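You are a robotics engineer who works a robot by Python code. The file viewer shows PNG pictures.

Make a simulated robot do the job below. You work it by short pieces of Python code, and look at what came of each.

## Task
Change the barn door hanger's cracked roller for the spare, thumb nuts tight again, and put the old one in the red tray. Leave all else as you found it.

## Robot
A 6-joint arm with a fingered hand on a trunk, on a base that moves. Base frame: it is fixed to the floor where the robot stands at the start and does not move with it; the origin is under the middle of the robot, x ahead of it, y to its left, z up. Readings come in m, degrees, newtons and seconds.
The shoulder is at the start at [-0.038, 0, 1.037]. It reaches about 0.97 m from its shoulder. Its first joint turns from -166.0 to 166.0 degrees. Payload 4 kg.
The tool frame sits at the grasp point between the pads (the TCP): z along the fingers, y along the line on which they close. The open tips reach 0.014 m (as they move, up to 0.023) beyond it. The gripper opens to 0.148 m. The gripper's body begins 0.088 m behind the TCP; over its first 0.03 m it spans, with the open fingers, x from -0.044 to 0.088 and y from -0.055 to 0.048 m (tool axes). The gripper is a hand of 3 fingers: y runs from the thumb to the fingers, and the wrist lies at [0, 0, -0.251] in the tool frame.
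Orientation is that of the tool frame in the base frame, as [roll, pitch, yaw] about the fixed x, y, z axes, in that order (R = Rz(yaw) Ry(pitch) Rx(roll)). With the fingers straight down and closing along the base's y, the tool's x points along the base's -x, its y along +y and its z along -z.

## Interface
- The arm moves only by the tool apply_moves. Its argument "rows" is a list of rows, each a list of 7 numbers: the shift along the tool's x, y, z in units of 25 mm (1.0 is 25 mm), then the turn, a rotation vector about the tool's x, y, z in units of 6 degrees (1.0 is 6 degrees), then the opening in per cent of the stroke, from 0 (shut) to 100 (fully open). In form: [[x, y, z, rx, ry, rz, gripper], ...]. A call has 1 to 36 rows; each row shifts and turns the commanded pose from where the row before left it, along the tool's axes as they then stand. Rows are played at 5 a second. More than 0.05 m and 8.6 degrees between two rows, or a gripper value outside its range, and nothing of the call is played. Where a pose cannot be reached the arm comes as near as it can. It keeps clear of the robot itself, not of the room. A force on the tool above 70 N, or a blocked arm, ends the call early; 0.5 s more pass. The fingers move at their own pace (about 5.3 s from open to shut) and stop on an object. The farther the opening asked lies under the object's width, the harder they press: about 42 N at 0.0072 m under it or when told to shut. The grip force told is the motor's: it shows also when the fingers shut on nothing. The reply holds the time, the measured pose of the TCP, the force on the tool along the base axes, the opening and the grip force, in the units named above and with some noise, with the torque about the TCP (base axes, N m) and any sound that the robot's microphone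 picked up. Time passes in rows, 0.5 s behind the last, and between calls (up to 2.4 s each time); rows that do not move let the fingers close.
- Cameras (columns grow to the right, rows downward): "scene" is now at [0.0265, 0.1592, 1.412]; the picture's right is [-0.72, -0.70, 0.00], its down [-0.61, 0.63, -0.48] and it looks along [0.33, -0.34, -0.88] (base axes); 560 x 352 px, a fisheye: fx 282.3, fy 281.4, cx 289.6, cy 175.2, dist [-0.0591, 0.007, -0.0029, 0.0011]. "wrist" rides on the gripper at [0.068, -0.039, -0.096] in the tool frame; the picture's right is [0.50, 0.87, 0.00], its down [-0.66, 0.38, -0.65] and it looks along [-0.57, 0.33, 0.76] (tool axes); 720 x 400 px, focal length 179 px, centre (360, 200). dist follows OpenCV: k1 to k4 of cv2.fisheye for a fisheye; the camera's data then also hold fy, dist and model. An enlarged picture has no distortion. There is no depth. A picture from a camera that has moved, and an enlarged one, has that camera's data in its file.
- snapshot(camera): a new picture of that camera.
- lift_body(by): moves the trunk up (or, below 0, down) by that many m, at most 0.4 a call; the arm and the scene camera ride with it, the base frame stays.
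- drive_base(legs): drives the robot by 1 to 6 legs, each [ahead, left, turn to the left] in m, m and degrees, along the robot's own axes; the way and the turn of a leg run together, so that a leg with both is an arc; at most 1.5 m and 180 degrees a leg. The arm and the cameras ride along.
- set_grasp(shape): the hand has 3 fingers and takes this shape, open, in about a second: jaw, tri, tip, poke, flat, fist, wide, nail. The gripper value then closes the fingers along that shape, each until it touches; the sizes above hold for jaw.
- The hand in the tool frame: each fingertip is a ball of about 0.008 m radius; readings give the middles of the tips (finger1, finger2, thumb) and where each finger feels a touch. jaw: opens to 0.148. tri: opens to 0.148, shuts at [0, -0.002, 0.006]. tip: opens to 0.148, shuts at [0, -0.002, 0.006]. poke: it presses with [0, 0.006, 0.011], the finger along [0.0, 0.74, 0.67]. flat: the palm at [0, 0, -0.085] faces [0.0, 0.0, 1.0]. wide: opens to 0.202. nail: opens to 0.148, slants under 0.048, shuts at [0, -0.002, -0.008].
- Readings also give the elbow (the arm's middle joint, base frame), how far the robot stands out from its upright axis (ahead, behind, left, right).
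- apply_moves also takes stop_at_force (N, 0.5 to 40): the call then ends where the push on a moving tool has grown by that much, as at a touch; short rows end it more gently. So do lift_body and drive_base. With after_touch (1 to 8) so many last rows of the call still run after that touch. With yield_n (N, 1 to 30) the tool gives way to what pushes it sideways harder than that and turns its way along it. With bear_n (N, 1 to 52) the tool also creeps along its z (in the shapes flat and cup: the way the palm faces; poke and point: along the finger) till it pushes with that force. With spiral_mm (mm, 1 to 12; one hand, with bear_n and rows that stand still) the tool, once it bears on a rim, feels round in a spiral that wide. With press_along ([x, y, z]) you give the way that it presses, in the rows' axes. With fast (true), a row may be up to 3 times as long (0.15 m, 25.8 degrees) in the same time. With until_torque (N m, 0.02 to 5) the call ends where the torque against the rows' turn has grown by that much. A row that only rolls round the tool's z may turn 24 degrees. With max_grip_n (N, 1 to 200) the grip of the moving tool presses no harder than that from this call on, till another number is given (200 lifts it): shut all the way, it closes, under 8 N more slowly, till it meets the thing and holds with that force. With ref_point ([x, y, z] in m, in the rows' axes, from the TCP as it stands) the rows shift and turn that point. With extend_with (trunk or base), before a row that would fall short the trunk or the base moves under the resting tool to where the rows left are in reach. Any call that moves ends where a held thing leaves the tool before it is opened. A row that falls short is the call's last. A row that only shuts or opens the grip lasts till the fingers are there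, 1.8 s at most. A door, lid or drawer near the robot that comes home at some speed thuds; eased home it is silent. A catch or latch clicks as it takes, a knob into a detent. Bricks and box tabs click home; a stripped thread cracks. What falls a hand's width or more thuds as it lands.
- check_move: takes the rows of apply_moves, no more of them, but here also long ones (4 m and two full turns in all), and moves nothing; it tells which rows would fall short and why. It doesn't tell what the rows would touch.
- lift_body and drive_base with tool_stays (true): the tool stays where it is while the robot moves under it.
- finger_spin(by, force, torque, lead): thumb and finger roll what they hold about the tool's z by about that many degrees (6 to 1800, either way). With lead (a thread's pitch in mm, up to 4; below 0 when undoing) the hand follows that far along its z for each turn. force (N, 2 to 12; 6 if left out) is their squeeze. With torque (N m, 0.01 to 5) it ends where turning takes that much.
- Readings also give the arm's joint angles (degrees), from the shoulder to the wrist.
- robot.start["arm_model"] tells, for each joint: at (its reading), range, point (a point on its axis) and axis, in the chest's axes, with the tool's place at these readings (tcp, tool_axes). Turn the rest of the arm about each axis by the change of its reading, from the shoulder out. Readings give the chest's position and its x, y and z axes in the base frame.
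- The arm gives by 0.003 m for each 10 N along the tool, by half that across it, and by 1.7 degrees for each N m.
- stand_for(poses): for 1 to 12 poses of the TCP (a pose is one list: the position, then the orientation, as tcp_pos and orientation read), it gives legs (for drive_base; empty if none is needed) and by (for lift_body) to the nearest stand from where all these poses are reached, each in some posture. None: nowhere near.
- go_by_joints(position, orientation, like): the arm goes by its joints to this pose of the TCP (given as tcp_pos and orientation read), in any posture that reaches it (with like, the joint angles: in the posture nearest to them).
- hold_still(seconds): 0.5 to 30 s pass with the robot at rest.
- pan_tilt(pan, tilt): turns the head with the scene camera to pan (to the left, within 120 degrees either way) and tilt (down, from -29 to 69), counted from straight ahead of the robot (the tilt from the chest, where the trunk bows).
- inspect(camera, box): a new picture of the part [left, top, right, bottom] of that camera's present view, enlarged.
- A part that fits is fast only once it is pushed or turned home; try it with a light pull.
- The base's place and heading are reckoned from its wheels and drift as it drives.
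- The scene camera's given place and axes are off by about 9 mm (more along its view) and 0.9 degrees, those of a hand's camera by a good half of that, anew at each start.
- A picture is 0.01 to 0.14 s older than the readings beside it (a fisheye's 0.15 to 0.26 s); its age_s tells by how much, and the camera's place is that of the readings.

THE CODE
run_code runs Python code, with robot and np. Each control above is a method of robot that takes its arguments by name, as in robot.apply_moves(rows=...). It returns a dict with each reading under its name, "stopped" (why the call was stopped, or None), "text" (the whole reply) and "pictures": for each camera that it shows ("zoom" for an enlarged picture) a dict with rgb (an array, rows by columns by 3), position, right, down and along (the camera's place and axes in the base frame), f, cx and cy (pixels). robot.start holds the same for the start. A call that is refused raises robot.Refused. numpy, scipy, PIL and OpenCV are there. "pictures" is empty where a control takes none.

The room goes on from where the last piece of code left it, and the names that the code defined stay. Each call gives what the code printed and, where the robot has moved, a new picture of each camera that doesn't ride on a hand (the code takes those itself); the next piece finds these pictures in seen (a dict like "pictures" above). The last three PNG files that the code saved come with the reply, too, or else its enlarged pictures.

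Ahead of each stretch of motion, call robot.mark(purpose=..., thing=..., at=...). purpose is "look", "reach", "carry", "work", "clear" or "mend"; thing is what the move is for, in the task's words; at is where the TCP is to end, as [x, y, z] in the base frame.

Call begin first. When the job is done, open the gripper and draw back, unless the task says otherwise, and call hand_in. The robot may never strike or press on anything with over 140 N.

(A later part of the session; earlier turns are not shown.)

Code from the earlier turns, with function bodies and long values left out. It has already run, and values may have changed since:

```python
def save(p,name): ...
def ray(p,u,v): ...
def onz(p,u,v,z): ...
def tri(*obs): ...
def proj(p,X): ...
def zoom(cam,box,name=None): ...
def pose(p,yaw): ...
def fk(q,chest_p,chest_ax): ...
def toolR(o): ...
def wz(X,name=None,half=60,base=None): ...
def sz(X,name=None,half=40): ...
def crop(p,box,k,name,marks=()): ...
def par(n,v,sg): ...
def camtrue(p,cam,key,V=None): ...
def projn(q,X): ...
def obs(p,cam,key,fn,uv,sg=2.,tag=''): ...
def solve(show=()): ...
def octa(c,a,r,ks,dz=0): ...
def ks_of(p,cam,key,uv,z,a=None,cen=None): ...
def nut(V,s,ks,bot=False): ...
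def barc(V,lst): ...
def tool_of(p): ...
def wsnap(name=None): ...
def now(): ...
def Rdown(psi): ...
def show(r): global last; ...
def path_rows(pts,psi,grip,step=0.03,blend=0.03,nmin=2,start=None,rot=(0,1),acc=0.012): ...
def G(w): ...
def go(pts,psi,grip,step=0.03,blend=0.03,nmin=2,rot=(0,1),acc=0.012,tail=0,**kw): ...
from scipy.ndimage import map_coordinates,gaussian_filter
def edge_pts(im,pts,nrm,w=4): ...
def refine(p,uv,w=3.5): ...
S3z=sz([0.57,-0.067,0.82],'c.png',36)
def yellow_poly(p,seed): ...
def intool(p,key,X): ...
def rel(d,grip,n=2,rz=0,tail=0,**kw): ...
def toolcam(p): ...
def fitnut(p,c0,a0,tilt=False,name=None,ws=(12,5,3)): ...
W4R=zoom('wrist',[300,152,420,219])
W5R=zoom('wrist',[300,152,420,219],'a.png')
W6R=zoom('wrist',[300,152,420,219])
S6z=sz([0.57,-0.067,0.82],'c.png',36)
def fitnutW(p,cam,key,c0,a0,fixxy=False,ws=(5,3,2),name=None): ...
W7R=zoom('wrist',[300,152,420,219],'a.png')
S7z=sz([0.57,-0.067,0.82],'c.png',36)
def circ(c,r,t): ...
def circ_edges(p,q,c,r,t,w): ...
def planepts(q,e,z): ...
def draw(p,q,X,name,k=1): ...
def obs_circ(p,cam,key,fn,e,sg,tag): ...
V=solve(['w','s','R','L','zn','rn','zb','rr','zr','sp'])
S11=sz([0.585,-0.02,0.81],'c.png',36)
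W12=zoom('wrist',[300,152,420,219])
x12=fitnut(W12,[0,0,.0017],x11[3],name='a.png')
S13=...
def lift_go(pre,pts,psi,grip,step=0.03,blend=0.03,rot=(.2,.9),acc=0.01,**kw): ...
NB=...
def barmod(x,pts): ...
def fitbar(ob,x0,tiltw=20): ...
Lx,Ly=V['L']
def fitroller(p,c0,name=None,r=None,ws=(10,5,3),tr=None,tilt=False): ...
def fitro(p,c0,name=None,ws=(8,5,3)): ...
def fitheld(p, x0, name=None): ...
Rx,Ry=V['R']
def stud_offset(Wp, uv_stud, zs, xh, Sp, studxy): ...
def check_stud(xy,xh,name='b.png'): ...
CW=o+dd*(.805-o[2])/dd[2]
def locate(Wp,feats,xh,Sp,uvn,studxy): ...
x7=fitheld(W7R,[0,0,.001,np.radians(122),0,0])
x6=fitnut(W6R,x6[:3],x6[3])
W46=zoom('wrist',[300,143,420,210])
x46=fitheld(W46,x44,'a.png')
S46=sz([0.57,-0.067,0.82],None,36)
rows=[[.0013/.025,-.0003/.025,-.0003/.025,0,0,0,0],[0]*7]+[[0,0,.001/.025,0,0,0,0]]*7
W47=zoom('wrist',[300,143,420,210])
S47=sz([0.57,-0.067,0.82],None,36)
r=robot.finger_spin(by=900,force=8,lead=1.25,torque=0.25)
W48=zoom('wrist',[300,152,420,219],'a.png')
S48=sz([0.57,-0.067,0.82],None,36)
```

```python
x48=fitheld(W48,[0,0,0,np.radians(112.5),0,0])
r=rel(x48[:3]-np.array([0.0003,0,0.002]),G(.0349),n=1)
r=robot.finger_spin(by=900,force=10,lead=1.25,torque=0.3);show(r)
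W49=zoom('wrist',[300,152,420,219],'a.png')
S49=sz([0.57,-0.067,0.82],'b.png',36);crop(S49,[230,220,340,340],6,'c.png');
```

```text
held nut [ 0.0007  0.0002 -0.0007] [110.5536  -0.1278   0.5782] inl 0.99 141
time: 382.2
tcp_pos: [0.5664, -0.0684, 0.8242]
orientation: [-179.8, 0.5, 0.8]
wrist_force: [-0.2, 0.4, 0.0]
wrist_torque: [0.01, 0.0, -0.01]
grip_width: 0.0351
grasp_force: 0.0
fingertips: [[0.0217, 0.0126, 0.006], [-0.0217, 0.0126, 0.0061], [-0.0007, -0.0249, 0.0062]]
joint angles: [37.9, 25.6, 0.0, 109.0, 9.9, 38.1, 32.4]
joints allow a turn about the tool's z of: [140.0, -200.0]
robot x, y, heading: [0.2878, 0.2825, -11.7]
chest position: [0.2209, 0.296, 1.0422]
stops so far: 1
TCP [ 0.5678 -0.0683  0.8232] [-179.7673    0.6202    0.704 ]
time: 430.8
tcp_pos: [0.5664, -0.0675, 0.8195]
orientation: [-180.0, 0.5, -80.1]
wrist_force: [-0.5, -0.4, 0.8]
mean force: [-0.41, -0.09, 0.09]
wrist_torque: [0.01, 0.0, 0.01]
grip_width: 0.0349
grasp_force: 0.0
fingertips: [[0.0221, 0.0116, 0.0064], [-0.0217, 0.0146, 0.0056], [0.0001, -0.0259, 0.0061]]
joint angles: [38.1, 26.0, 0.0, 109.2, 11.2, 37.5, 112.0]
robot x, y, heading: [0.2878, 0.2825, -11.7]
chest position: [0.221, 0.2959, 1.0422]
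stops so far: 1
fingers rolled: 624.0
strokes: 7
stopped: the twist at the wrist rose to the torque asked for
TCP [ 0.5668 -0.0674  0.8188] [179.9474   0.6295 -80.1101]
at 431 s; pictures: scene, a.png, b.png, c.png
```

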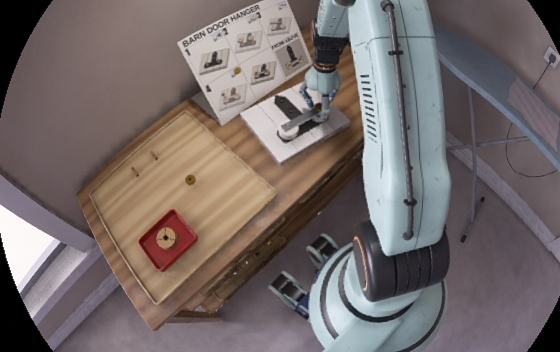

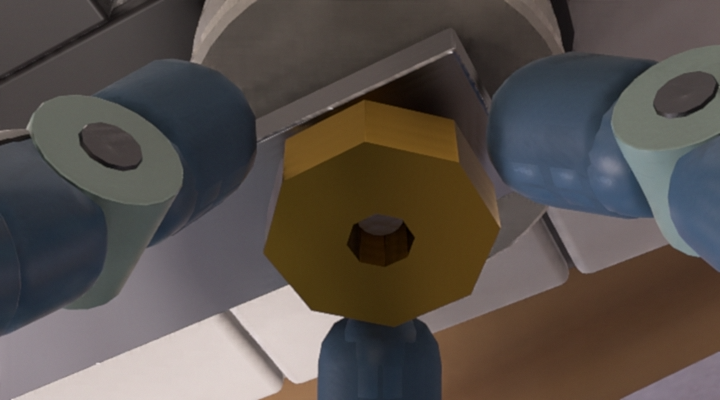

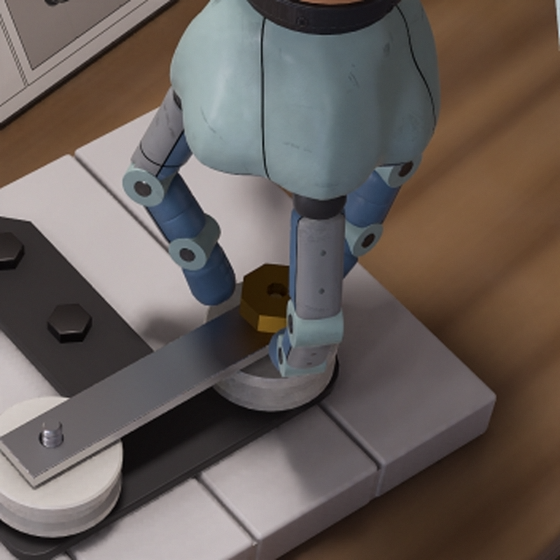

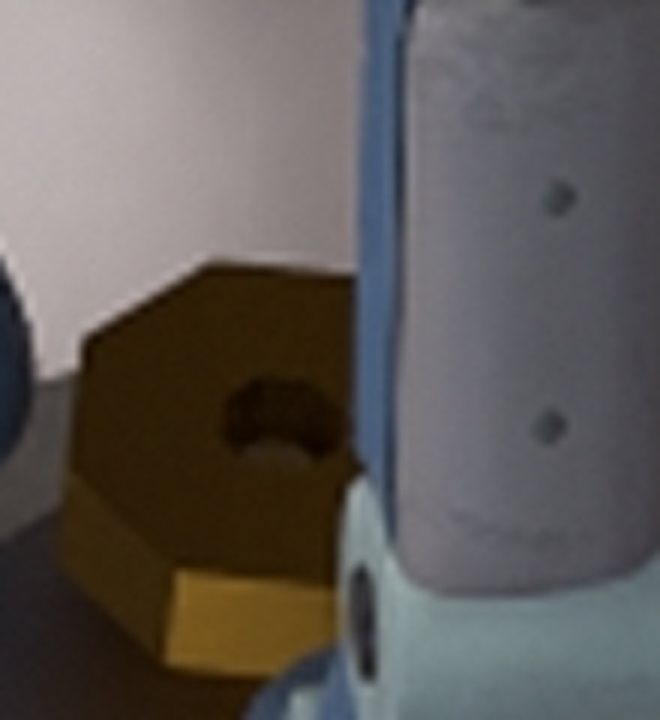

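```python
x49=fitheld(W49,[0.001,0.001,0.001,np.radians(101),0,0]);x4b=fitheld(W4R,[0,0,0.001,np.radians(113),0,0]);x12b=fitheld(W12,x12);x5b=fitheld(W5R,[0,0,0.001,np.radians(113),0,0])
def stud_depth(p,x):
    q=toolcam(p);im=gaussian_filter(p['rgb'].astype(float),(.7,.7,0));t=np.radians(np.arange(120,181,3.));ds=np.arange(.003,.009,.00002)
    pr=[]
    for dz in ds:
        uv=projn(q,circ(x[:3]+[0,0,dz],.0038,t))-.5
        pr.append([map_coordinates(im[...,k],[uv[:,1],uv[:,0]],order=1).mean() for k in range(3)])
    g=gaussian_filter(np.gradient(np.array(pr)[:,2]),6);return round(ds[g.argmax()]*1000,2)
print('first R',stud_depth(W4R,x4b),'first L',stud_depth(W12,x12b),'one turn out',stud_depth(W5R,x5b),'900 in',stud_depth(W48,x48),'now',stud_depth(W49,x49))
P,R=now();print('angle',(np.degrees(np.arctan2(R[1,0],R[0,0])-x49[3]))%45)
```

```text
held nut [ 0.0023  0.0002 -0.0001] [97.0518  0.0153  0.5439] inl 0.99 150
held nut [0.0007 0.0001 0.0005] [112.7092   0.1218  -0.1731] inl 1.0 143
held nut [ 0.0004 -0.0013  0.0021] [112.6245   0.0169  -0.0904] inl 0.99 151
held nut [-0.     -0.0002  0.0013] [113.14     0.2454  -0.3713] inl 1.0 142
first R 5.96 first L 6.0 one turn out 7.18 900 in 7.92 now 6.0
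angle 2.838078480621931
at 431 s; pictures: none, as the robot has not moved
```

```python
r=rel([0.0016,0.0002,-0.0014],G(.0349),n=1)
r=robot.finger_spin(by=40,force=12,lead=1.25,torque=0.55);show(r)
W50=zoom('wrist',[300,152,420,219],'a.png')
def bestnut(p,c0):
    import io,contextlib
    res=[]
    for a in (95,104,113,122,131):
        b=io.StringIO()
        with contextlib.redirect_stdout(b): x=fitheld(p,np.r_[c0,np.radians(a),0,0])
        res.append((float(b.getvalue().split('inl')[1].split()[0]),a,x))
    return fitheld(p,max(res,key=lambda t:t[0])[2])
x50=bestnut(W50,[0.0008,0,0.001]);P,R=now();print('angle',(np.degrees(np.arctan2(R[1,0],R[0,0])-x50[3]))%45,'depth',stud_depth(W50,x50))
```

```text
time: 431.4
tcp_pos: [0.5664, -0.0691, 0.8201]
orientation: [-180.0, 0.5, -80.1]
wrist_force: [-0.4, -0.5, 0.0]
wrist_torque: [0.05, -0.01, -0.01]
grip_width: 0.0349
grasp_force: 0.0
fingertips: [[0.0217, 0.0131, 0.0053], [-0.0216, 0.0121, 0.0062], [0.0001, -0.0259, 0.0061]]
joint angles: [38.2, 25.9, 0.0, 109.0, 11.1, 37.9, 111.9]
joints allow a turn about the tool's z of: [60.0, -280.0]
robot x, y, heading: [0.2878, 0.2825, -11.7]
chest position: [0.2209, 0.2958, 1.0422]
stops so far: 1
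TCP [ 0.5669 -0.0688  0.8211] [179.9571   0.6214 -80.141 ]
time: 435.9
tcp_pos: [0.5679, -0.0679, 0.8211]
orientation: [179.7, 0.5, -120.1]
wrist_force: [0.9, 0.4, -0.1]
mean force: [-0.2, -1.19, -0.01]
wrist_torque: [-0.01, -0.02, 0.01]
grip_width: 0.0357
grasp_force: 0.0
fingertips: [[0.0221, 0.0104, 0.0055], [-0.0201, 0.0135, 0.0049], [0.0004, -0.0253, 0.0052]]
joint angles: [38.2, 25.9, 0.0, 109.0, 11.3, 37.7, 151.9]
robot x, y, heading: [0.2878, 0.2825, -11.7]
chest position: [0.221, 0.2959, 1.0422]
stops so far: 1
fingers rolled: 40.0
strokes: 1
TCP [ 0.5668 -0.068   0.8199] [ 179.7328    0.5099 -120.1902]
held nut [ 0.0014 -0.0002  0.0013] [102.3151   0.2862   0.4169] inl 0.99 148
angle 2.4946475314210375 depth 6.04
at 436 s; pictures: scene, a.png
```

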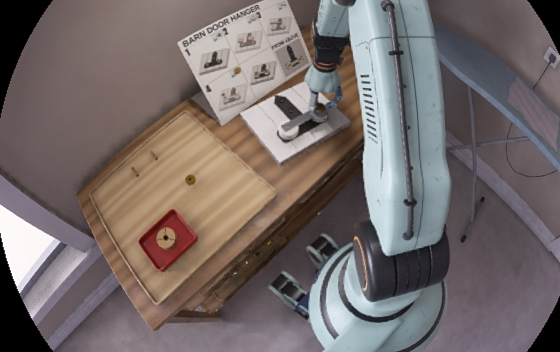

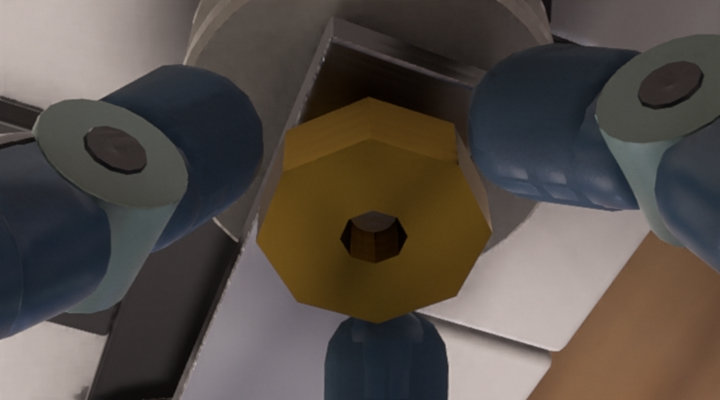

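```python
n=6;back=-(100.2)
rows=[[0.001/.025/n,0,0,0,0,back/6/n,G(.037)]]*n+[[0]*6+[0]]*2
rows[0]=[0.001/.025,0,0,0,0,back/6/n,G(.037)]
for i in range(1,n): rows[i]=[0,0,0,0,0,back/6/n,G(.037)]
r=robot.apply_moves(rows=rows,max_grip_n=30);show(r)
W51=zoom('wrist',[300,152,420,219],'a.png')
r=robot.apply_moves(rows=[[0,0,0,0,0,4/6,0]]*20,until_torque=0.55);show(r)
W52=zoom('wrist',[300,152,420,219],'b.png')
x52=bestnut(W52,[0.0008,0,0.001]);P,R=now();print('angle',(np.degrees(np.arctan2(R[1,0],R[0,0])-x52[3]))%45,'depth',stud_depth(W52,x52))
```

```text
time: 439.2
tcp_pos: [0.5681, -0.0695, 0.8195]
orientation: [-179.6, 0.2, -19.9]
wrist_force: [0.0, -1.9, 0.0]
mean force: [0.11, -2.29, -0.38]
wrist_torque: [-0.08, 0.0, 0.03]
grip_width: 0.025
grasp_force: 26.7
fingertips: [[0.0162, 0.0104, 0.0056], [-0.017, 0.0102, 0.0055], [0.0008, -0.0176, 0.0049]]
touch: [[0.0132, 0.0068, 0.0048], [-0.0125, 0.0072, 0.0049], [0.0004, -0.0134, 0.0043]]
joint angles: [38.1, 26.0, 0.0, 108.9, 11.1, 37.7, 52.0]
joints allow a turn about the tool's z of: [120.0, -220.0]
robot x, y, heading: [0.2878, 0.2825, -11.7]
chest position: [0.221, 0.2956, 1.0422]
stops so far: 1
TCP [ 0.5679 -0.0691  0.8199] [-179.6028    0.2427  -20.014 ]
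time: 445.9
tcp_pos: [0.5695, -0.0701, 0.8195]
orientation: [180.0, 0.7, -78.9]
wrist_force: [1.3, -0.6, 1.4]
wrist_torque: [0.08, 0.13, 0.56]
grip_width: 0.025
grasp_force: 29.7
fingertips: [[0.0172, 0.0019, 0.0034], [-0.017, 0.0119, 0.0047], [-0.0008, -0.0166, 0.0041]]
touch: [[0.0123, 0.0006, 0.0041], [-0.0142, 0.0088, 0.0052], [-0.0008, -0.0119, 0.0037]]
joint angles: [38.1, 26.3, 0.0, 108.2, 11.1, 38.3, 111.0]
joints allow a turn about the tool's z of: [60.0, -280.0]
robot x, y, heading: [0.2877, 0.2825, -11.7]
chest position: [0.221, 0.2958, 1.0422]
stops so far: 1
stopped in row 16: the torque grew by the amount asked; the commanded pose is now the measured one
TCP [ 0.5695 -0.0702  0.8212] [179.9609   0.8171 -79.0031]
held nut [-0.0012  0.0022  0.0017] [108.8554  -0.4277  -0.4061] inl 0.98 87
angle 37.141444261030756 depth 5.8
at 446 s; pictures: scene, a.png, b.png
```

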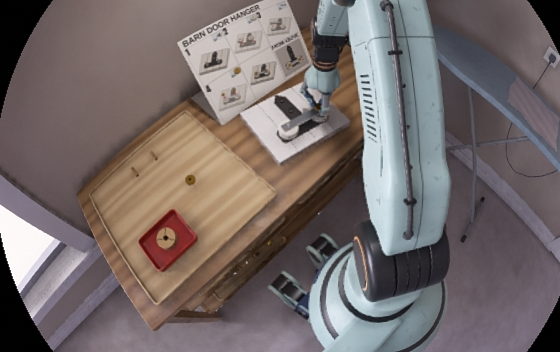

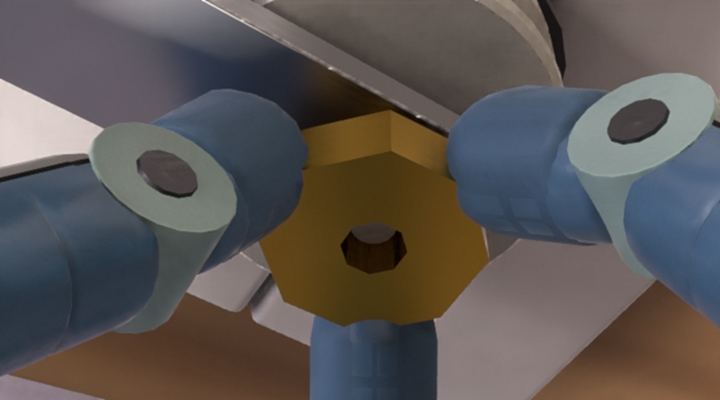

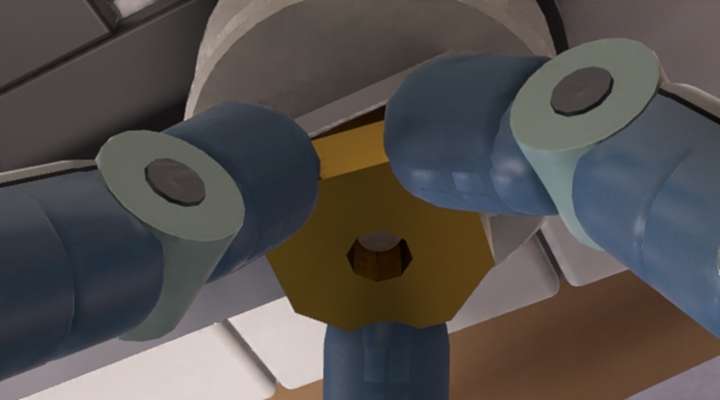

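```python
robot.mark(purpose='clear',thing='right thumb nut',at=[Rx,Ry,0.86])
r=rel([0,0,0],G(.044),n=1)
for i in range(3):
    W53=zoom('wrist',[300,152,420,219],'a.png')
    x53=bestnut(W53,[0.0,0.001,0.001]) if i==0 else fitheld(W53,x53)
    P,R=now();print('angle',(np.degrees(np.arctan2(R[1,0],R[0,0])-x53[3]))%45,'depth',stud_depth(W53,x53))
```

```text
time: 447.0
tcp_pos: [0.5692, -0.0699, 0.8195]
orientation: [-180.0, 0.6, -79.9]
wrist_force: [0.0, 0.1, 0.2]
mean force: [0.27, -0.26, 0.25]
wrist_torque: [-0.01, 0.01, -0.01]
grip_width: 0.0448
grasp_force: 0.1
fingertips: [[0.0265, 0.014, 0.0059], [-0.0255, 0.0141, 0.0063], [-0.0003, -0.0306, 0.007]]
joint angles: [38.1, 26.2, 0.0, 108.5, 11.1, 37.9, 111.8]
joints allow a turn about the tool's z of: [60.0, -280.0]
robot x, y, heading: [0.2878, 0.2825, -11.7]
chest position: [0.221, 0.2959, 1.0422]
stops so far: 1
TCP [ 0.5697 -0.0699  0.8201] [-179.8938    0.5254  -79.8176]
held nut [-0.0008  0.0019  0.0013] [107.0534  -0.0629   0.5291] inl 1.0 158
angle 38.128948261424654 depth 5.94
held nut [-0.0007  0.0019  0.0012] [107.009   -0.0806   0.5408] inl 1.0 157
angle 38.173341260534016 depth 5.96
held nut [-0.0008  0.0019  0.0013] [107.0067  -0.0882   0.528 ] inl 1.0 157
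angle 38.17563676826222 depth 5.96
at 447 s; pictures: scene, a.png
```

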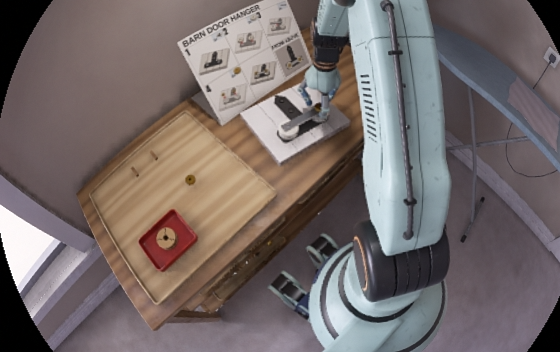

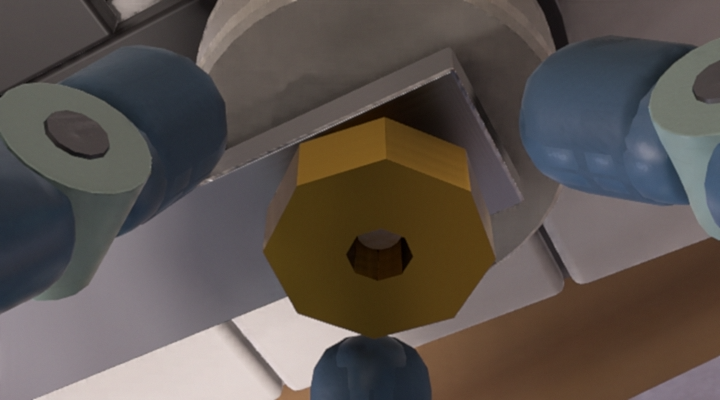

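```python
robot.mark(purpose='reach',thing='left thumb nut',at=[NB[0],NB[1],0.761])
r=lift_go([.004,.008,.01],[0.875,(0.63,0.14,0.875),(NB[0],NB[1],0.85),(NB[0],NB[1],0.779)],90,G(.045),blend=0.05,rot=(0,.95))
W54=zoom('wrist',[300,140,420,207]);P,R=now()
x54=fitnut(W54,R.T@(NB-P),np.radians(112.5),name='a.png',ws=(20,12,6,3))
```

```text
25 rows
time: 452.5
tcp_pos: [0.755, 0.301, 0.7792]
orientation: [-179.8, -0.1, 90.4]
wrist_force: [-0.1, -0.6, -0.2]
wrist_torque: [-0.03, 0.03, 0.02]
grip_width: 0.0457
grasp_force: 0.0
fingertips: [[0.0263, 0.0155, 0.0062], [-0.0255, 0.0141, 0.0063], [-0.0003, -0.0306, 0.007]]
joint angles: [-13.0, 31.2, 0.0, 103.8, -4.0, 34.9, 4.1]
joints allow a turn about the tool's z of: [160.0, -170.0]
robot x, y, heading: [0.2878, 0.2825, -11.7]
chest position: [0.2209, 0.2959, 1.0422]
stops so far: 1
TCP [0.7555 0.3    0.7796] [-179.8889   -0.0507   90.3686]
nut top in tool [-0.001   0.0014  0.0194] ang [112.9219  -0.      -0.    ] rms 0.13
at 452 s; pictures: scene, a.png
```

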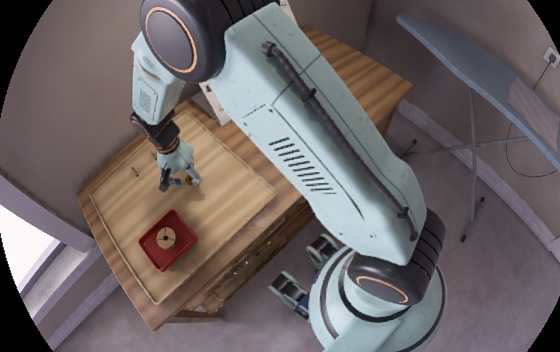

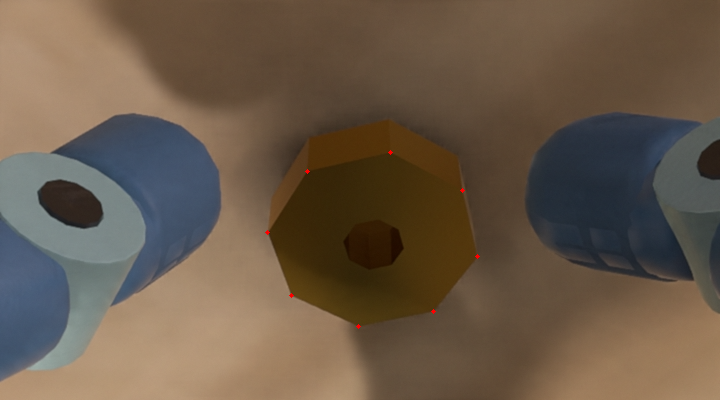

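```python
r=rel(x54[:3]-np.array([0.0004,0,0.0016]),G(.037),n=5,stop_at_force=3)
W55=zoom('wrist',[300,152,420,219]);x55=fitnut(W55,[0,0,.0016],x54[3],name='a.png')
if np.linalg.norm(x55[:2])<.0022 and x55[2]<.003:
    r=rel([0,0,0],0,n=2,max_grip_n=10)
    W56=zoom('wrist',[300,152,420,219]);x56=fitheld(W56,x55,'b.png')
    if abs(x56[4:]).max()<.04 and x56[2]<.003:
        robot.mark(purpose='carry',thing='left thumb nut',at=[Lx,Ly,0.825])
        T=np.r_[V['L'],0]-Rdown(190)@np.r_[x56[:2],0]
        r=lift_go([.002],[0.87,(T[0],T[1],0.87),(T[0],T[1],0.842)],190,0,acc=0.009,rot=(.1,.9))
        W57=zoom('wrist',[300,143,420,210]);x57=fitheld(W57,x56,'a.png');S57=sz([0.585,-0.02,0.81],'b.png',36)
        crop(S57,[100,250,210,390],6,'c.png');print(S57['cx'],S57['cy'],S13['cx'],S13['cy'])
```

```text
time: 453.8
tcp_pos: [0.7573, 0.3, 0.7611]
orientation: [-179.8, -0.1, 90.3]
wrist_force: [0.4, -0.4, 0.1]
wrist_torque: [0.02, -0.04, -0.02]
grip_width: 0.0358
grasp_force: 0.1
fingertips: [[0.023, 0.013, 0.0062], [-0.0232, 0.0128, 0.0056], [0.0002, -0.026, 0.0055]]
joint angles: [-12.7, 33.5, 0.0, 103.4, -4.1, 33.0, 4.1]
joints allow a turn about the tool's z of: [160.0, -170.0]
robot x, y, heading: [0.2878, 0.2825, -11.7]
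chest position: [0.221, 0.2959, 1.0422]
stops so far: 1
TCP [0.7571 0.3008 0.7604] [-179.9403   -0.046    90.2534]
nut top in tool [ 0.0003 -0.0003  0.0007] ang [112.8491  -0.      -0.    ] rms 0.18
time: 455.1
tcp_pos: [0.7573, 0.3, 0.7607]
orientation: [-179.9, -0.1, 90.3]
wrist_force: [0.0, -0.3, -0.5]
mean force: [0.11, 0.17, 0.67]
wrist_torque: [0.03, -0.02, -0.04]
grip_width: 0.0243
grasp_force: 10.7
fingertips: [[0.0162, 0.0098, 0.0061], [-0.0169, 0.0102, 0.0056], [-0.0004, -0.0206, 0.0063]]
touch: [[0.0127, 0.0059, 0.0059], [-0.013, 0.0064, 0.0048], [0.0003, -0.0139, 0.0055]]
joint angles: [-12.7, 33.6, 0.0, 103.4, -4.1, 33.0, 4.2]
joints allow a turn about the tool's z of: [160.0, -170.0]
robot x, y, heading: [0.2878, 0.2825, -11.7]
chest position: [0.221, 0.2959, 1.0422]
stops so far: 1
TCP [0.757  0.3008 0.7601] [-179.9488   -0.0421   90.2581]
held nut [-0.0001 -0.0008  0.0004] [112.7916  -1.6918  -1.1739] inl 1.0 118
19 rows
time: 459.4
tcp_pos: [0.6039, 0.0326, 0.8425]
orientation: [-179.9, -0.1, -170.0]
wrist_force: [0.3, -0.6, -0.8]
wrist_torque: [-0.03, 0.01, 0.0]
grip_width: 0.0243
grasp_force: 9.9
fingertips: [[0.0163, 0.0093, 0.0061], [-0.018, 0.0099, 0.0059], [-0.0004, -0.0206, 0.0063]]
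touch: [[0.013, 0.0054, 0.0068], [-0.0122, 0.0056, 0.0069], [0.0, -0.0157, 0.0057]]
joint angles: [25.3, 17.6, 0.0, 117.3, 7.4, 35.7, -142.5]
joints allow a turn about the tool's z of: [310.0, -30.0]
robot x, y, heading: [0.2878, 0.2825, -11.7]
chest position: [0.221, 0.2959, 1.0422]
stops so far: 1
TCP [0.6047 0.0336 0.8432] [-179.9209    0.0151 -169.9914]
held nut [-0.0006 -0.0008  0.0008] [112.7136  -1.5348   0.0649] inl 0.97 116
161.3 719.8 161.3 719.8
at 459 s; pictures: scene, a.png, b.png, c.png
```

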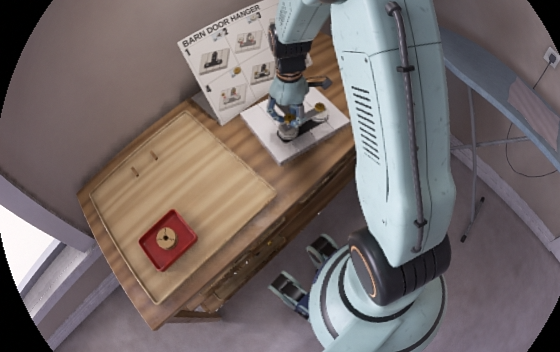

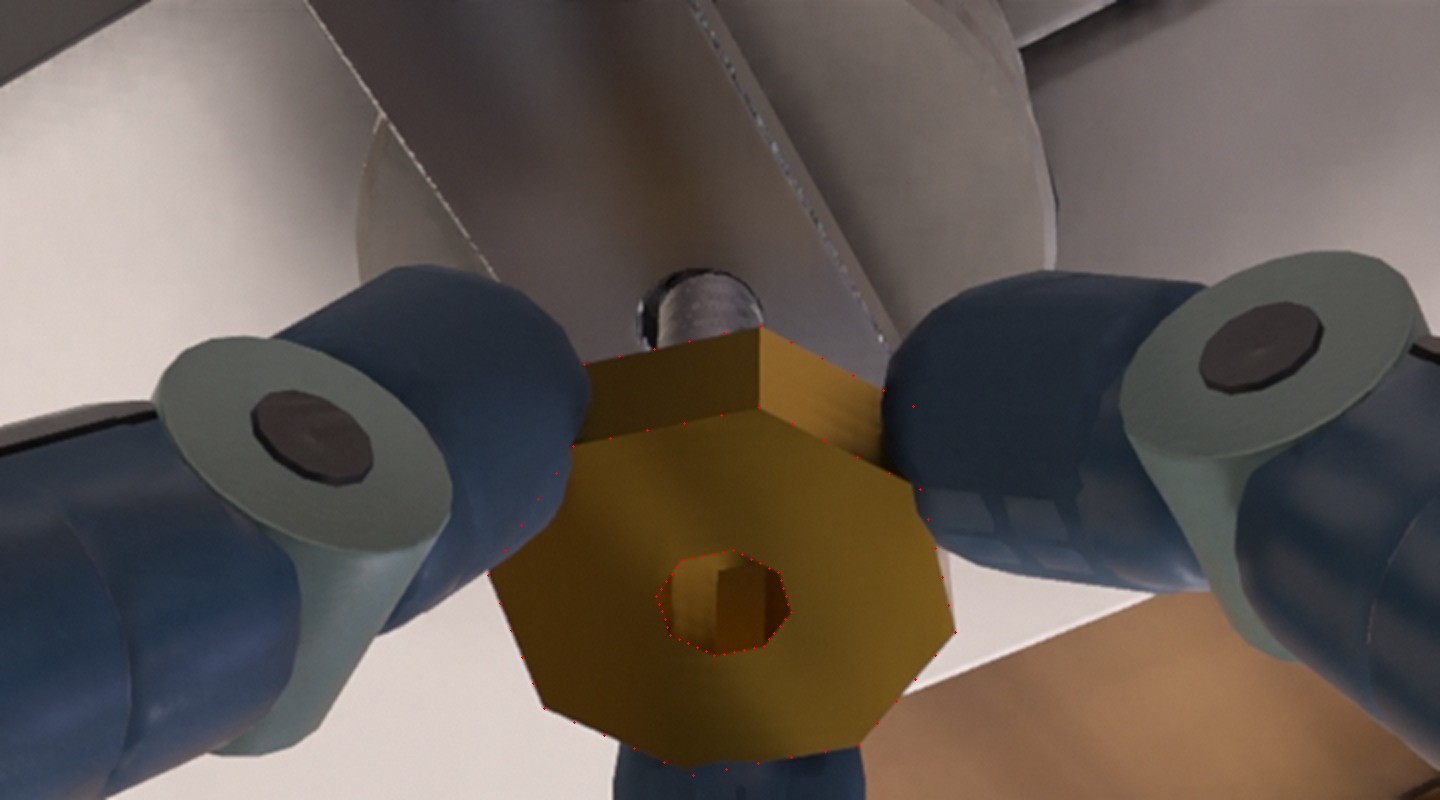

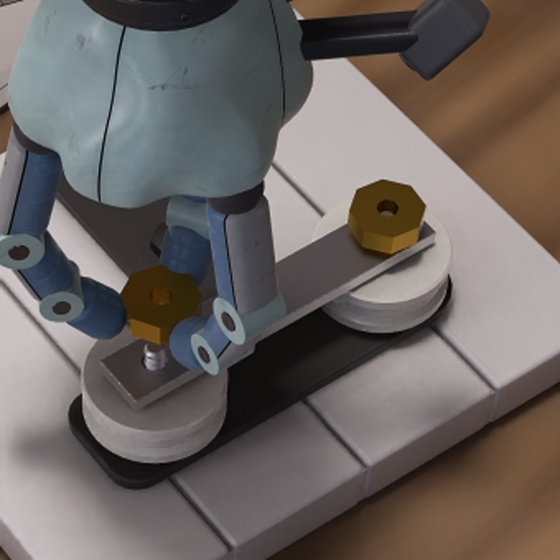

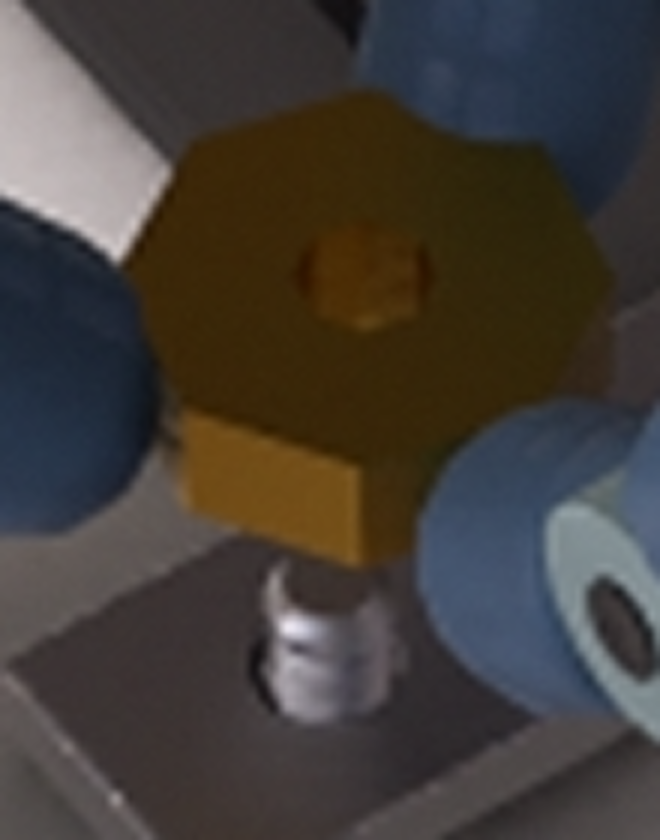

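```python
qs=camtrue(S11,'s','s1');xs=fitnutW(S11,'s','s1',np.r_[V['L'],V['zn']],V['aL'][0],True);SOFF=projn(qs,xs[:3])[0]-projn(qs,np.r_[V['L'],V['zn']])[0];print(SOFF)
d=locate(W57,[(np.r_[V['L'],.805],(355,160))],x57,S57,np.array([161,296.]),V['L'])
r=rel([d[0],d[1],d[2]-0.003],0,n=4)
W58=zoom('wrist',[300,143,420,210]);x58=fitheld(W58,x57,'a.png');S58=sz([0.585,-0.02,0.81],None,36)
crop(S58,[100,270,210,390],6,'c.png')
W58R=wz(np.r_[V['R'],V['zn']],'b.png',half=80,base=camtrue(wsnap(),'w',None))
print(((projn(camtrue(S58,'s','s1'),[np.r_[V['L'],z] for z in(.8192,.8243,.828,.831)])+SOFF-[100,270])*6).round(0).tolist())
```

```text
nut top [0.6077 0.0332 0.8191] -21.9 cost 3.58
[0.1122 0.2038]
TCP [0.6047 0.0332 0.8436] reading [0.6047 0.0336 0.8432] res [ 0.3 -0.4  0.7  0.8  0.  -0.3  0.4]
stud - nut bottom [-0.0024  0.      0.0152]
time: 460.6
tcp_pos: [0.6086, 0.0327, 0.8305]
orientation: [-179.9, -0.1, -170.1]
wrist_force: [-0.1, -1.0, -0.9]
wrist_torque: [0.02, -0.01, 0.0]
grip_width: 0.0251
grasp_force: 10.2
fingertips: [[0.017, 0.0092, 0.007], [-0.018, 0.0099, 0.0059], [0.0007, -0.02, 0.0058]]
touch: [[0.0126, 0.0049, 0.006], [-0.0133, 0.0058, 0.0064], [0.0001, -0.0154, 0.0049]]
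joint angles: [25.0, 19.4, 0.0, 117.0, 7.6, 34.3, -142.3]
joints allow a turn about the tool's z of: [310.0, -30.0]
robot x, y, heading: [0.2878, 0.2825, -11.7]
chest position: [0.221, 0.2959, 1.0422]
stops so far: 1
TCP [0.6094 0.0322 0.8302] [-179.8764   -0.0972 -170.0018]
held nut [-0.0005 -0.0006  0.0006] [112.5487  -0.3057   0.0475] inl 1.0 117
[[330.0, 407.0], [330.0, 354.0], [331.0, 315.0], [331.0, 283.0]]
at 461 s; pictures: scene, a.png, c.png, b.png
```

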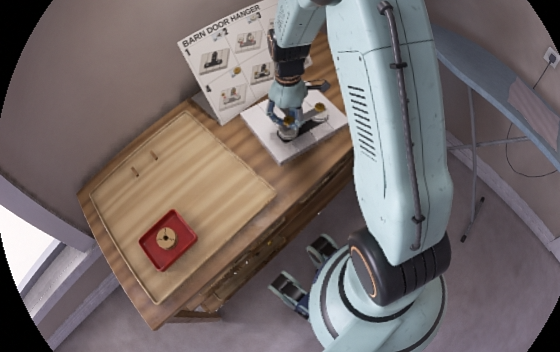

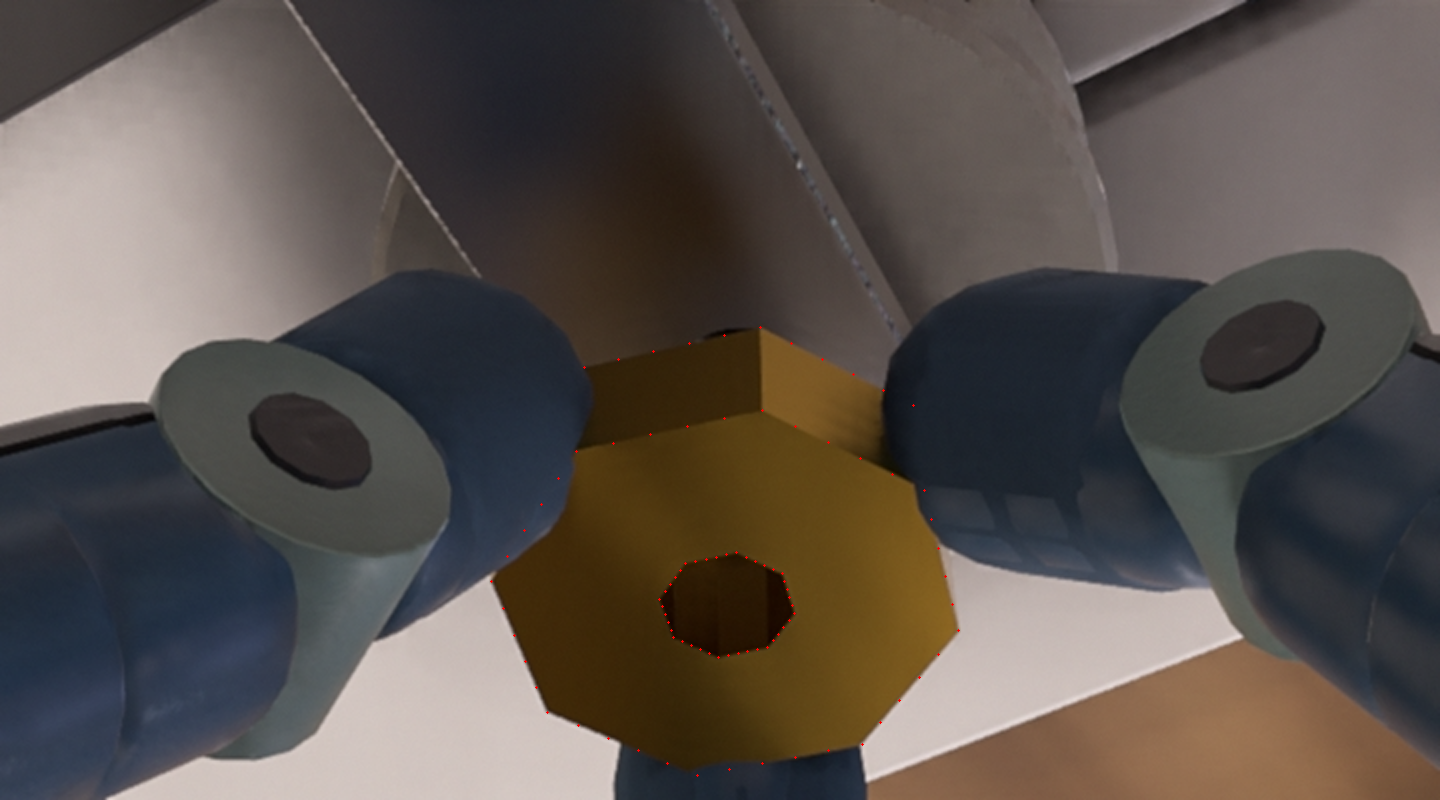

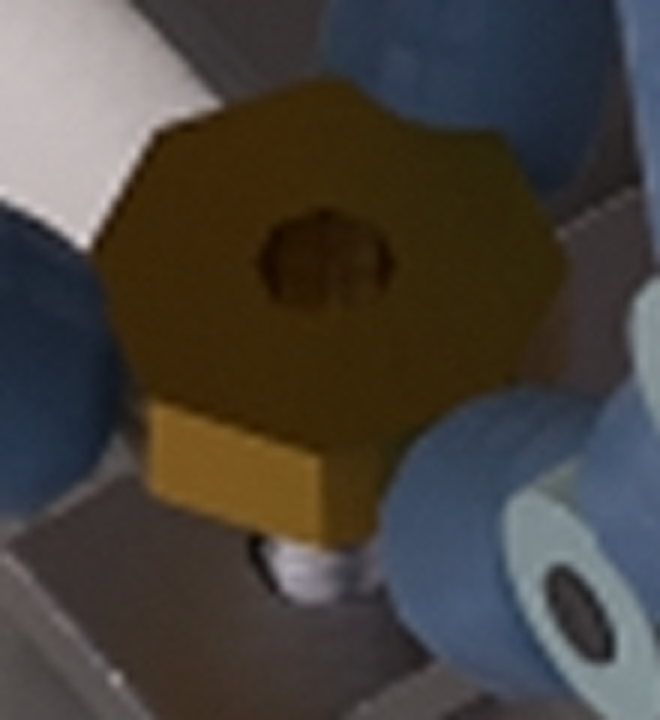

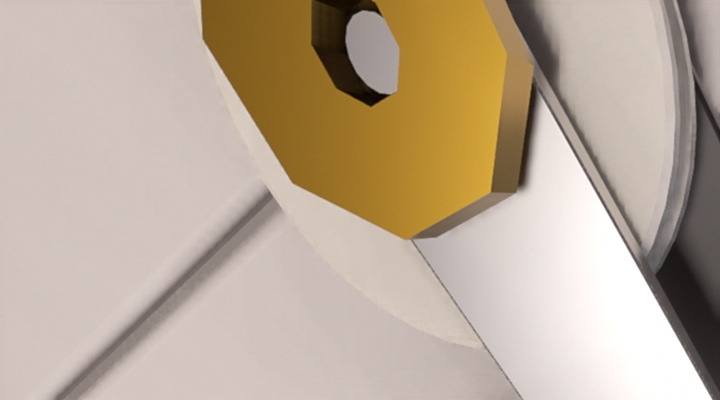

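```python
d=locate(W58,[(np.r_[V['L'],.805],(374.5,191.5))],x58,S58,np.array([100+327/6,270+263/6]),V['L'])
rows=[[float(d[0]/.025),float(d[1]/.025),.001/.025,0,0,0,0],[0]*7]+[[0,0,.001/.025,0,0,0,0]]*11
r=robot.apply_moves(rows=rows,stop_at_force=3.5);show(r)
W59=zoom('wrist',[300,143,420,210]);x59=fitheld(W59,x58,'a.png');S59=sz([0.585,-0.02,0.81],None,36)
crop(S59,[100,270,210,390],6,'c.png');
```

```text
TCP [0.6083 0.0325 0.8312] reading [0.6094 0.0322 0.8302] res [ 0.1  0.2 -0.4  0.  -0.9  0.3  0.8]
stud - nut bottom [0.0009 0.0014 0.0029]
time: 463.5
tcp_pos: [0.606, 0.0339, 0.8246]
orientation: [-179.8, -0.1, -170.1]
wrist_force: [-0.5, 0.3, 1.4]
wrist_torque: [0.01, -0.01, -0.02]
grip_width: 0.0255
grasp_force: 9.8
fingertips: [[0.017, 0.0092, 0.007], [-0.017, 0.0089, 0.0063], [0.0007, -0.02, 0.0058]]
touch: [[0.0128, 0.0052, 0.0056], [-0.0135, 0.0059, 0.0056], [0.0003, -0.0144, 0.0054]]
joint angles: [24.8, 20.0, 0.0, 117.5, 7.8, 33.1, -142.4]
joints allow a turn about the tool's z of: [310.0, -30.0]
robot x, y, heading: [0.2878, 0.2825, -11.7]
chest position: [0.2209, 0.2959, 1.0421]
stops so far: 1
stopped in row 12: the force on the tool changed by as much as was asked; the commanded pose now lies on the row's line, as far along as the tool got
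TCP [0.6075 0.034  0.8243] [-179.8101   -0.018  -170.0616]
held nut [-0.0002 -0.001   0.0003] [113.0522  -0.3021  -0.4445] inl 1.0 117
at 463 s; pictures: scene, a.png, c.png
```

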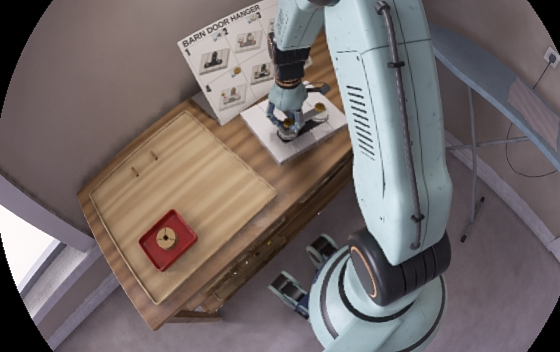

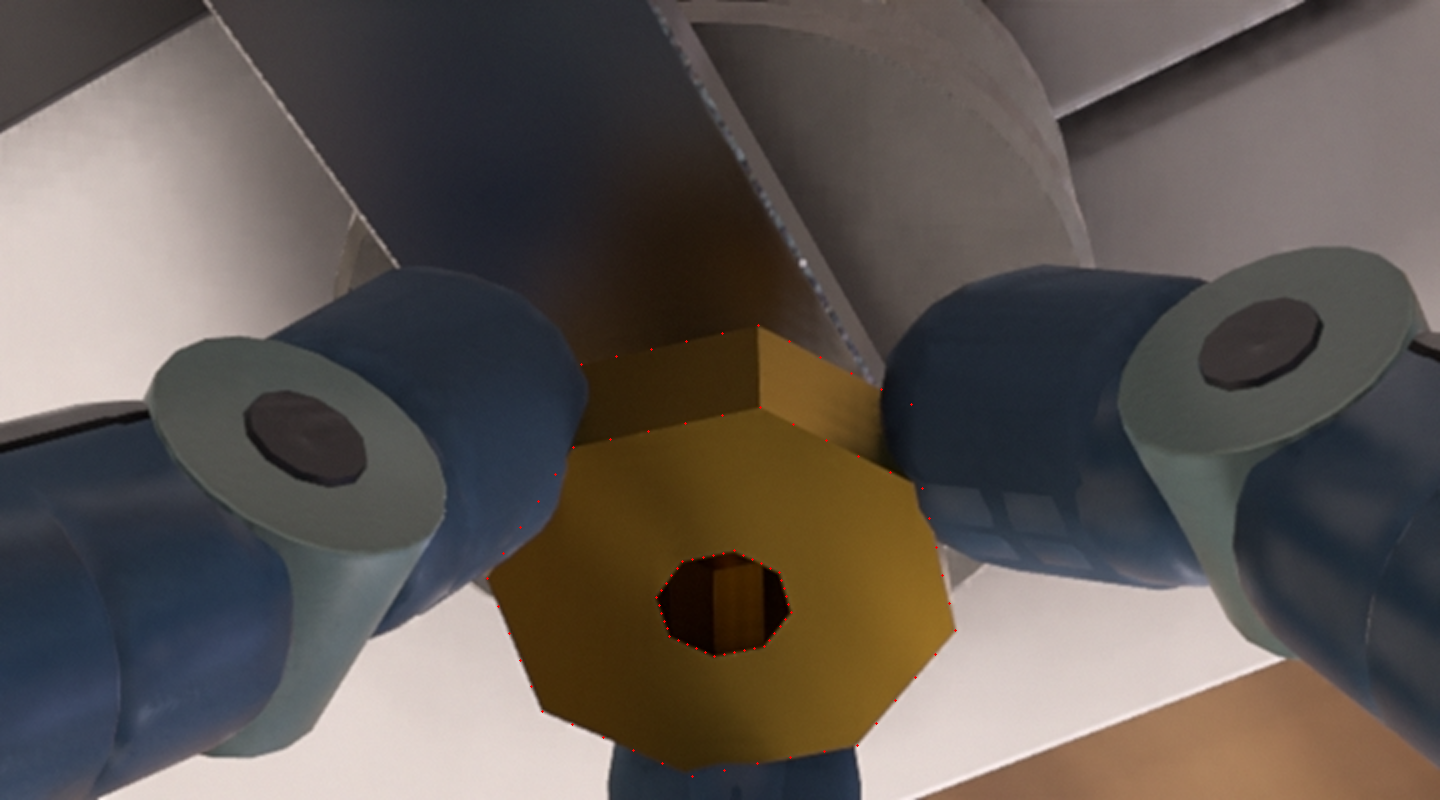

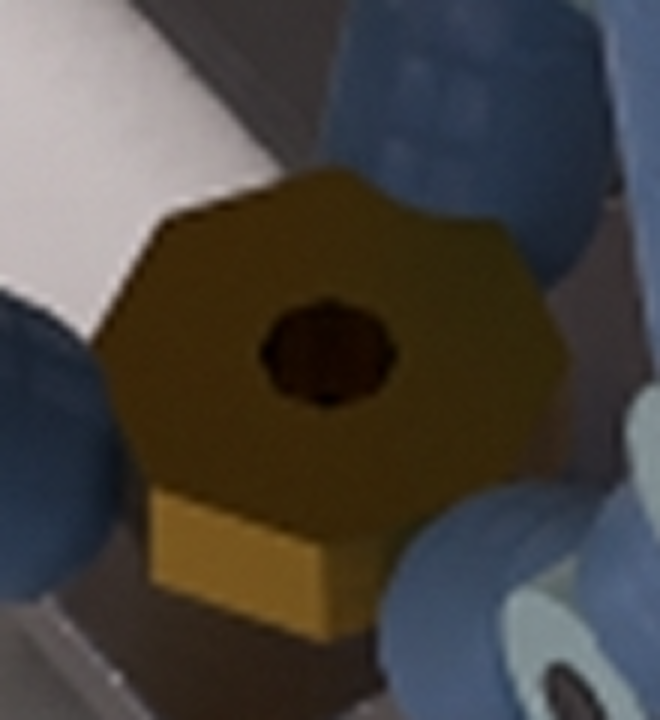

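```python
robot.mark(purpose='work',thing='left thumb nut',at=[Lx,Ly,0.8205])
r=robot.finger_spin(by=900,force=8,lead=1.25,torque=0.25);show(r)
W60=zoom('wrist',[300,152,420,219],'a.png');x60=bestnut(W60,[0,0,-0.0005]);P,R=now()
print('angle',(np.degrees(np.arctan2(R[1,0],R[0,0])-x60[3]))%45,'depth',stud_depth(W60,x60))
S60=sz([0.585,-0.02,0.81],'b.png',36);W60f=wsnap('c.png')
```

```text
time: 505.8
tcp_pos: [0.6064, 0.0334, 0.8194]
orientation: [179.8, 0.2, 9.3]
wrist_force: [0.0, 0.3, 0.1]
mean force: [-0.07, -0.22, 0.25]
wrist_torque: [0.02, -0.01, 0.01]
grip_width: 0.0372
grasp_force: 0.1
fingertips: [[0.0227, 0.0128, 0.0054], [-0.0234, 0.0133, 0.0061], [0.0, -0.026, 0.0056]]
joint angles: [24.8, 20.6, 0.0, 117.5, 7.7, 32.6, 38.2]
robot x, y, heading: [0.2878, 0.2825, -11.7]
chest position: [0.221, 0.2959, 1.0422]
stops so far: 1
fingers rolled: 900.0
strokes: 6
TCP [0.6073 0.0337 0.8197] [179.8221   0.2846   9.3356]
held nut [ 0.0011  0.0009 -0.0015] [105.4981   0.2403   0.1217] inl 0.99 143
angle 38.83753689754627 depth 7.92
at 506 s; pictures: scene, a.png, b.png, c.png
```

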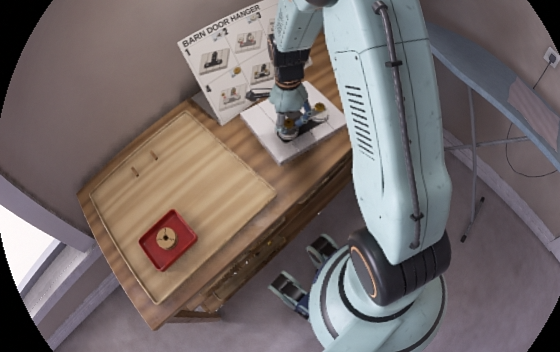

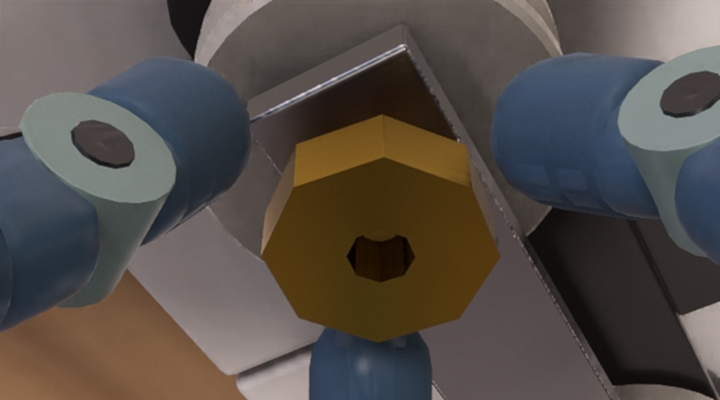

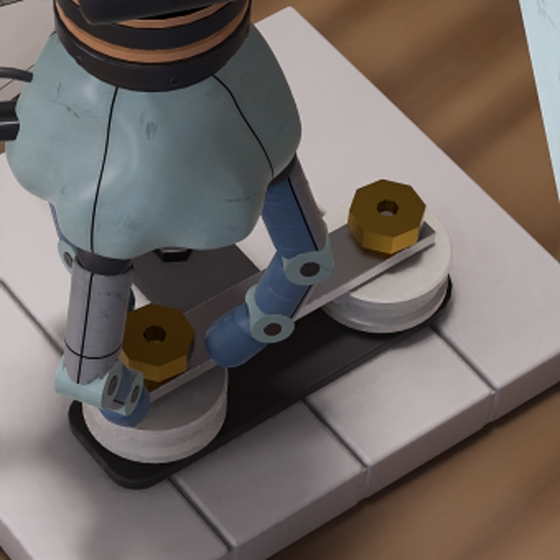

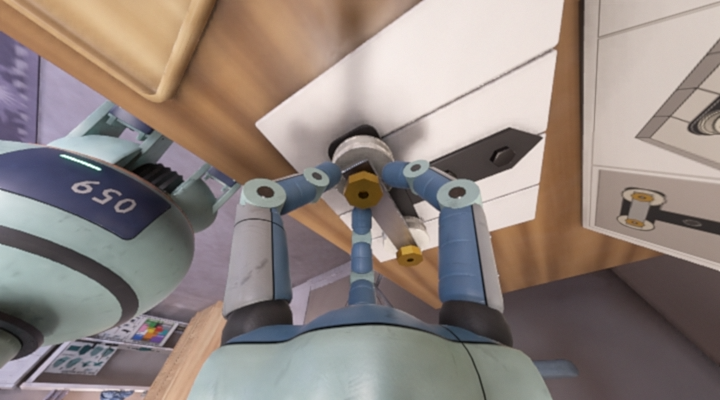

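```python
r=rel(x60[:3]-np.array([0.0005,0,0.0015]),G(.0372),n=1)
r=robot.finger_spin(by=480,force=8,lead=1.25,torque=0.25);show(r)
W61=zoom('wrist',[300,152,420,219],'a.png');x61=bestnut(W61,[0.0005,0,0.0005]);P,R=now()
print('angle',(np.degrees(np.arctan2(R[1,0],R[0,0])-x61[3]))%45,'depth',stud_depth(W61,x61))
```

```text
time: 506.5
tcp_pos: [0.606, 0.0327, 0.8238]
orientation: [179.8, 0.2, 9.3]
wrist_force: [0.0, -0.2, 0.1]
wrist_torque: [0.01, 0.04, 0.0]
grip_width: 0.0372
grasp_force: 0.1
fingertips: [[0.0227, 0.0128, 0.0054], [-0.0234, 0.0133, 0.0061], [0.0, -0.026, 0.0056]]
joint angles: [24.9, 20.2, 0.0, 117.3, 7.6, 33.1, 38.3]
joints allow a turn about the tool's z of: [130.0, -210.0]
robot x, y, heading: [0.2878, 0.2825, -11.7]
chest position: [0.221, 0.2959, 1.0422]
stops so far: 1
TCP [0.6074 0.0338 0.8228] [179.7867   0.2211   9.3209]
time: 537.3
tcp_pos: [0.6079, 0.033, 0.8209]
orientation: [180.0, 0.8, 69.0]
wrist_force: [0.8, 0.0, -0.1]
mean force: [-0.02, -0.18, 0.08]
wrist_torque: [0.01, 0.02, 0.02]
grip_width: 0.0353
grasp_force: 0.0
fingertips: [[0.0227, 0.0128, 0.0054], [-0.0214, 0.014, 0.0062], [0.0, -0.026, 0.0056]]
joint angles: [24.4, 20.4, 0.0, 117.6, 6.7, 32.3, -20.2]
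robot x, y, heading: [0.2878, 0.2825, -11.7]
chest position: [0.221, 0.2959, 1.0422]
stops so far: 1
fingers rolled: 480.0
strokes: 5
TCP [0.6086 0.033  0.8211] [179.8638   0.8339  69.0409]
held nut [-0.0001 -0.      0.0011] [98.293   0.0695  0.7073] inl 0.99 142
angle 15.747919209393324 depth 6.36
at 537 s; pictures: scene, a.png
```

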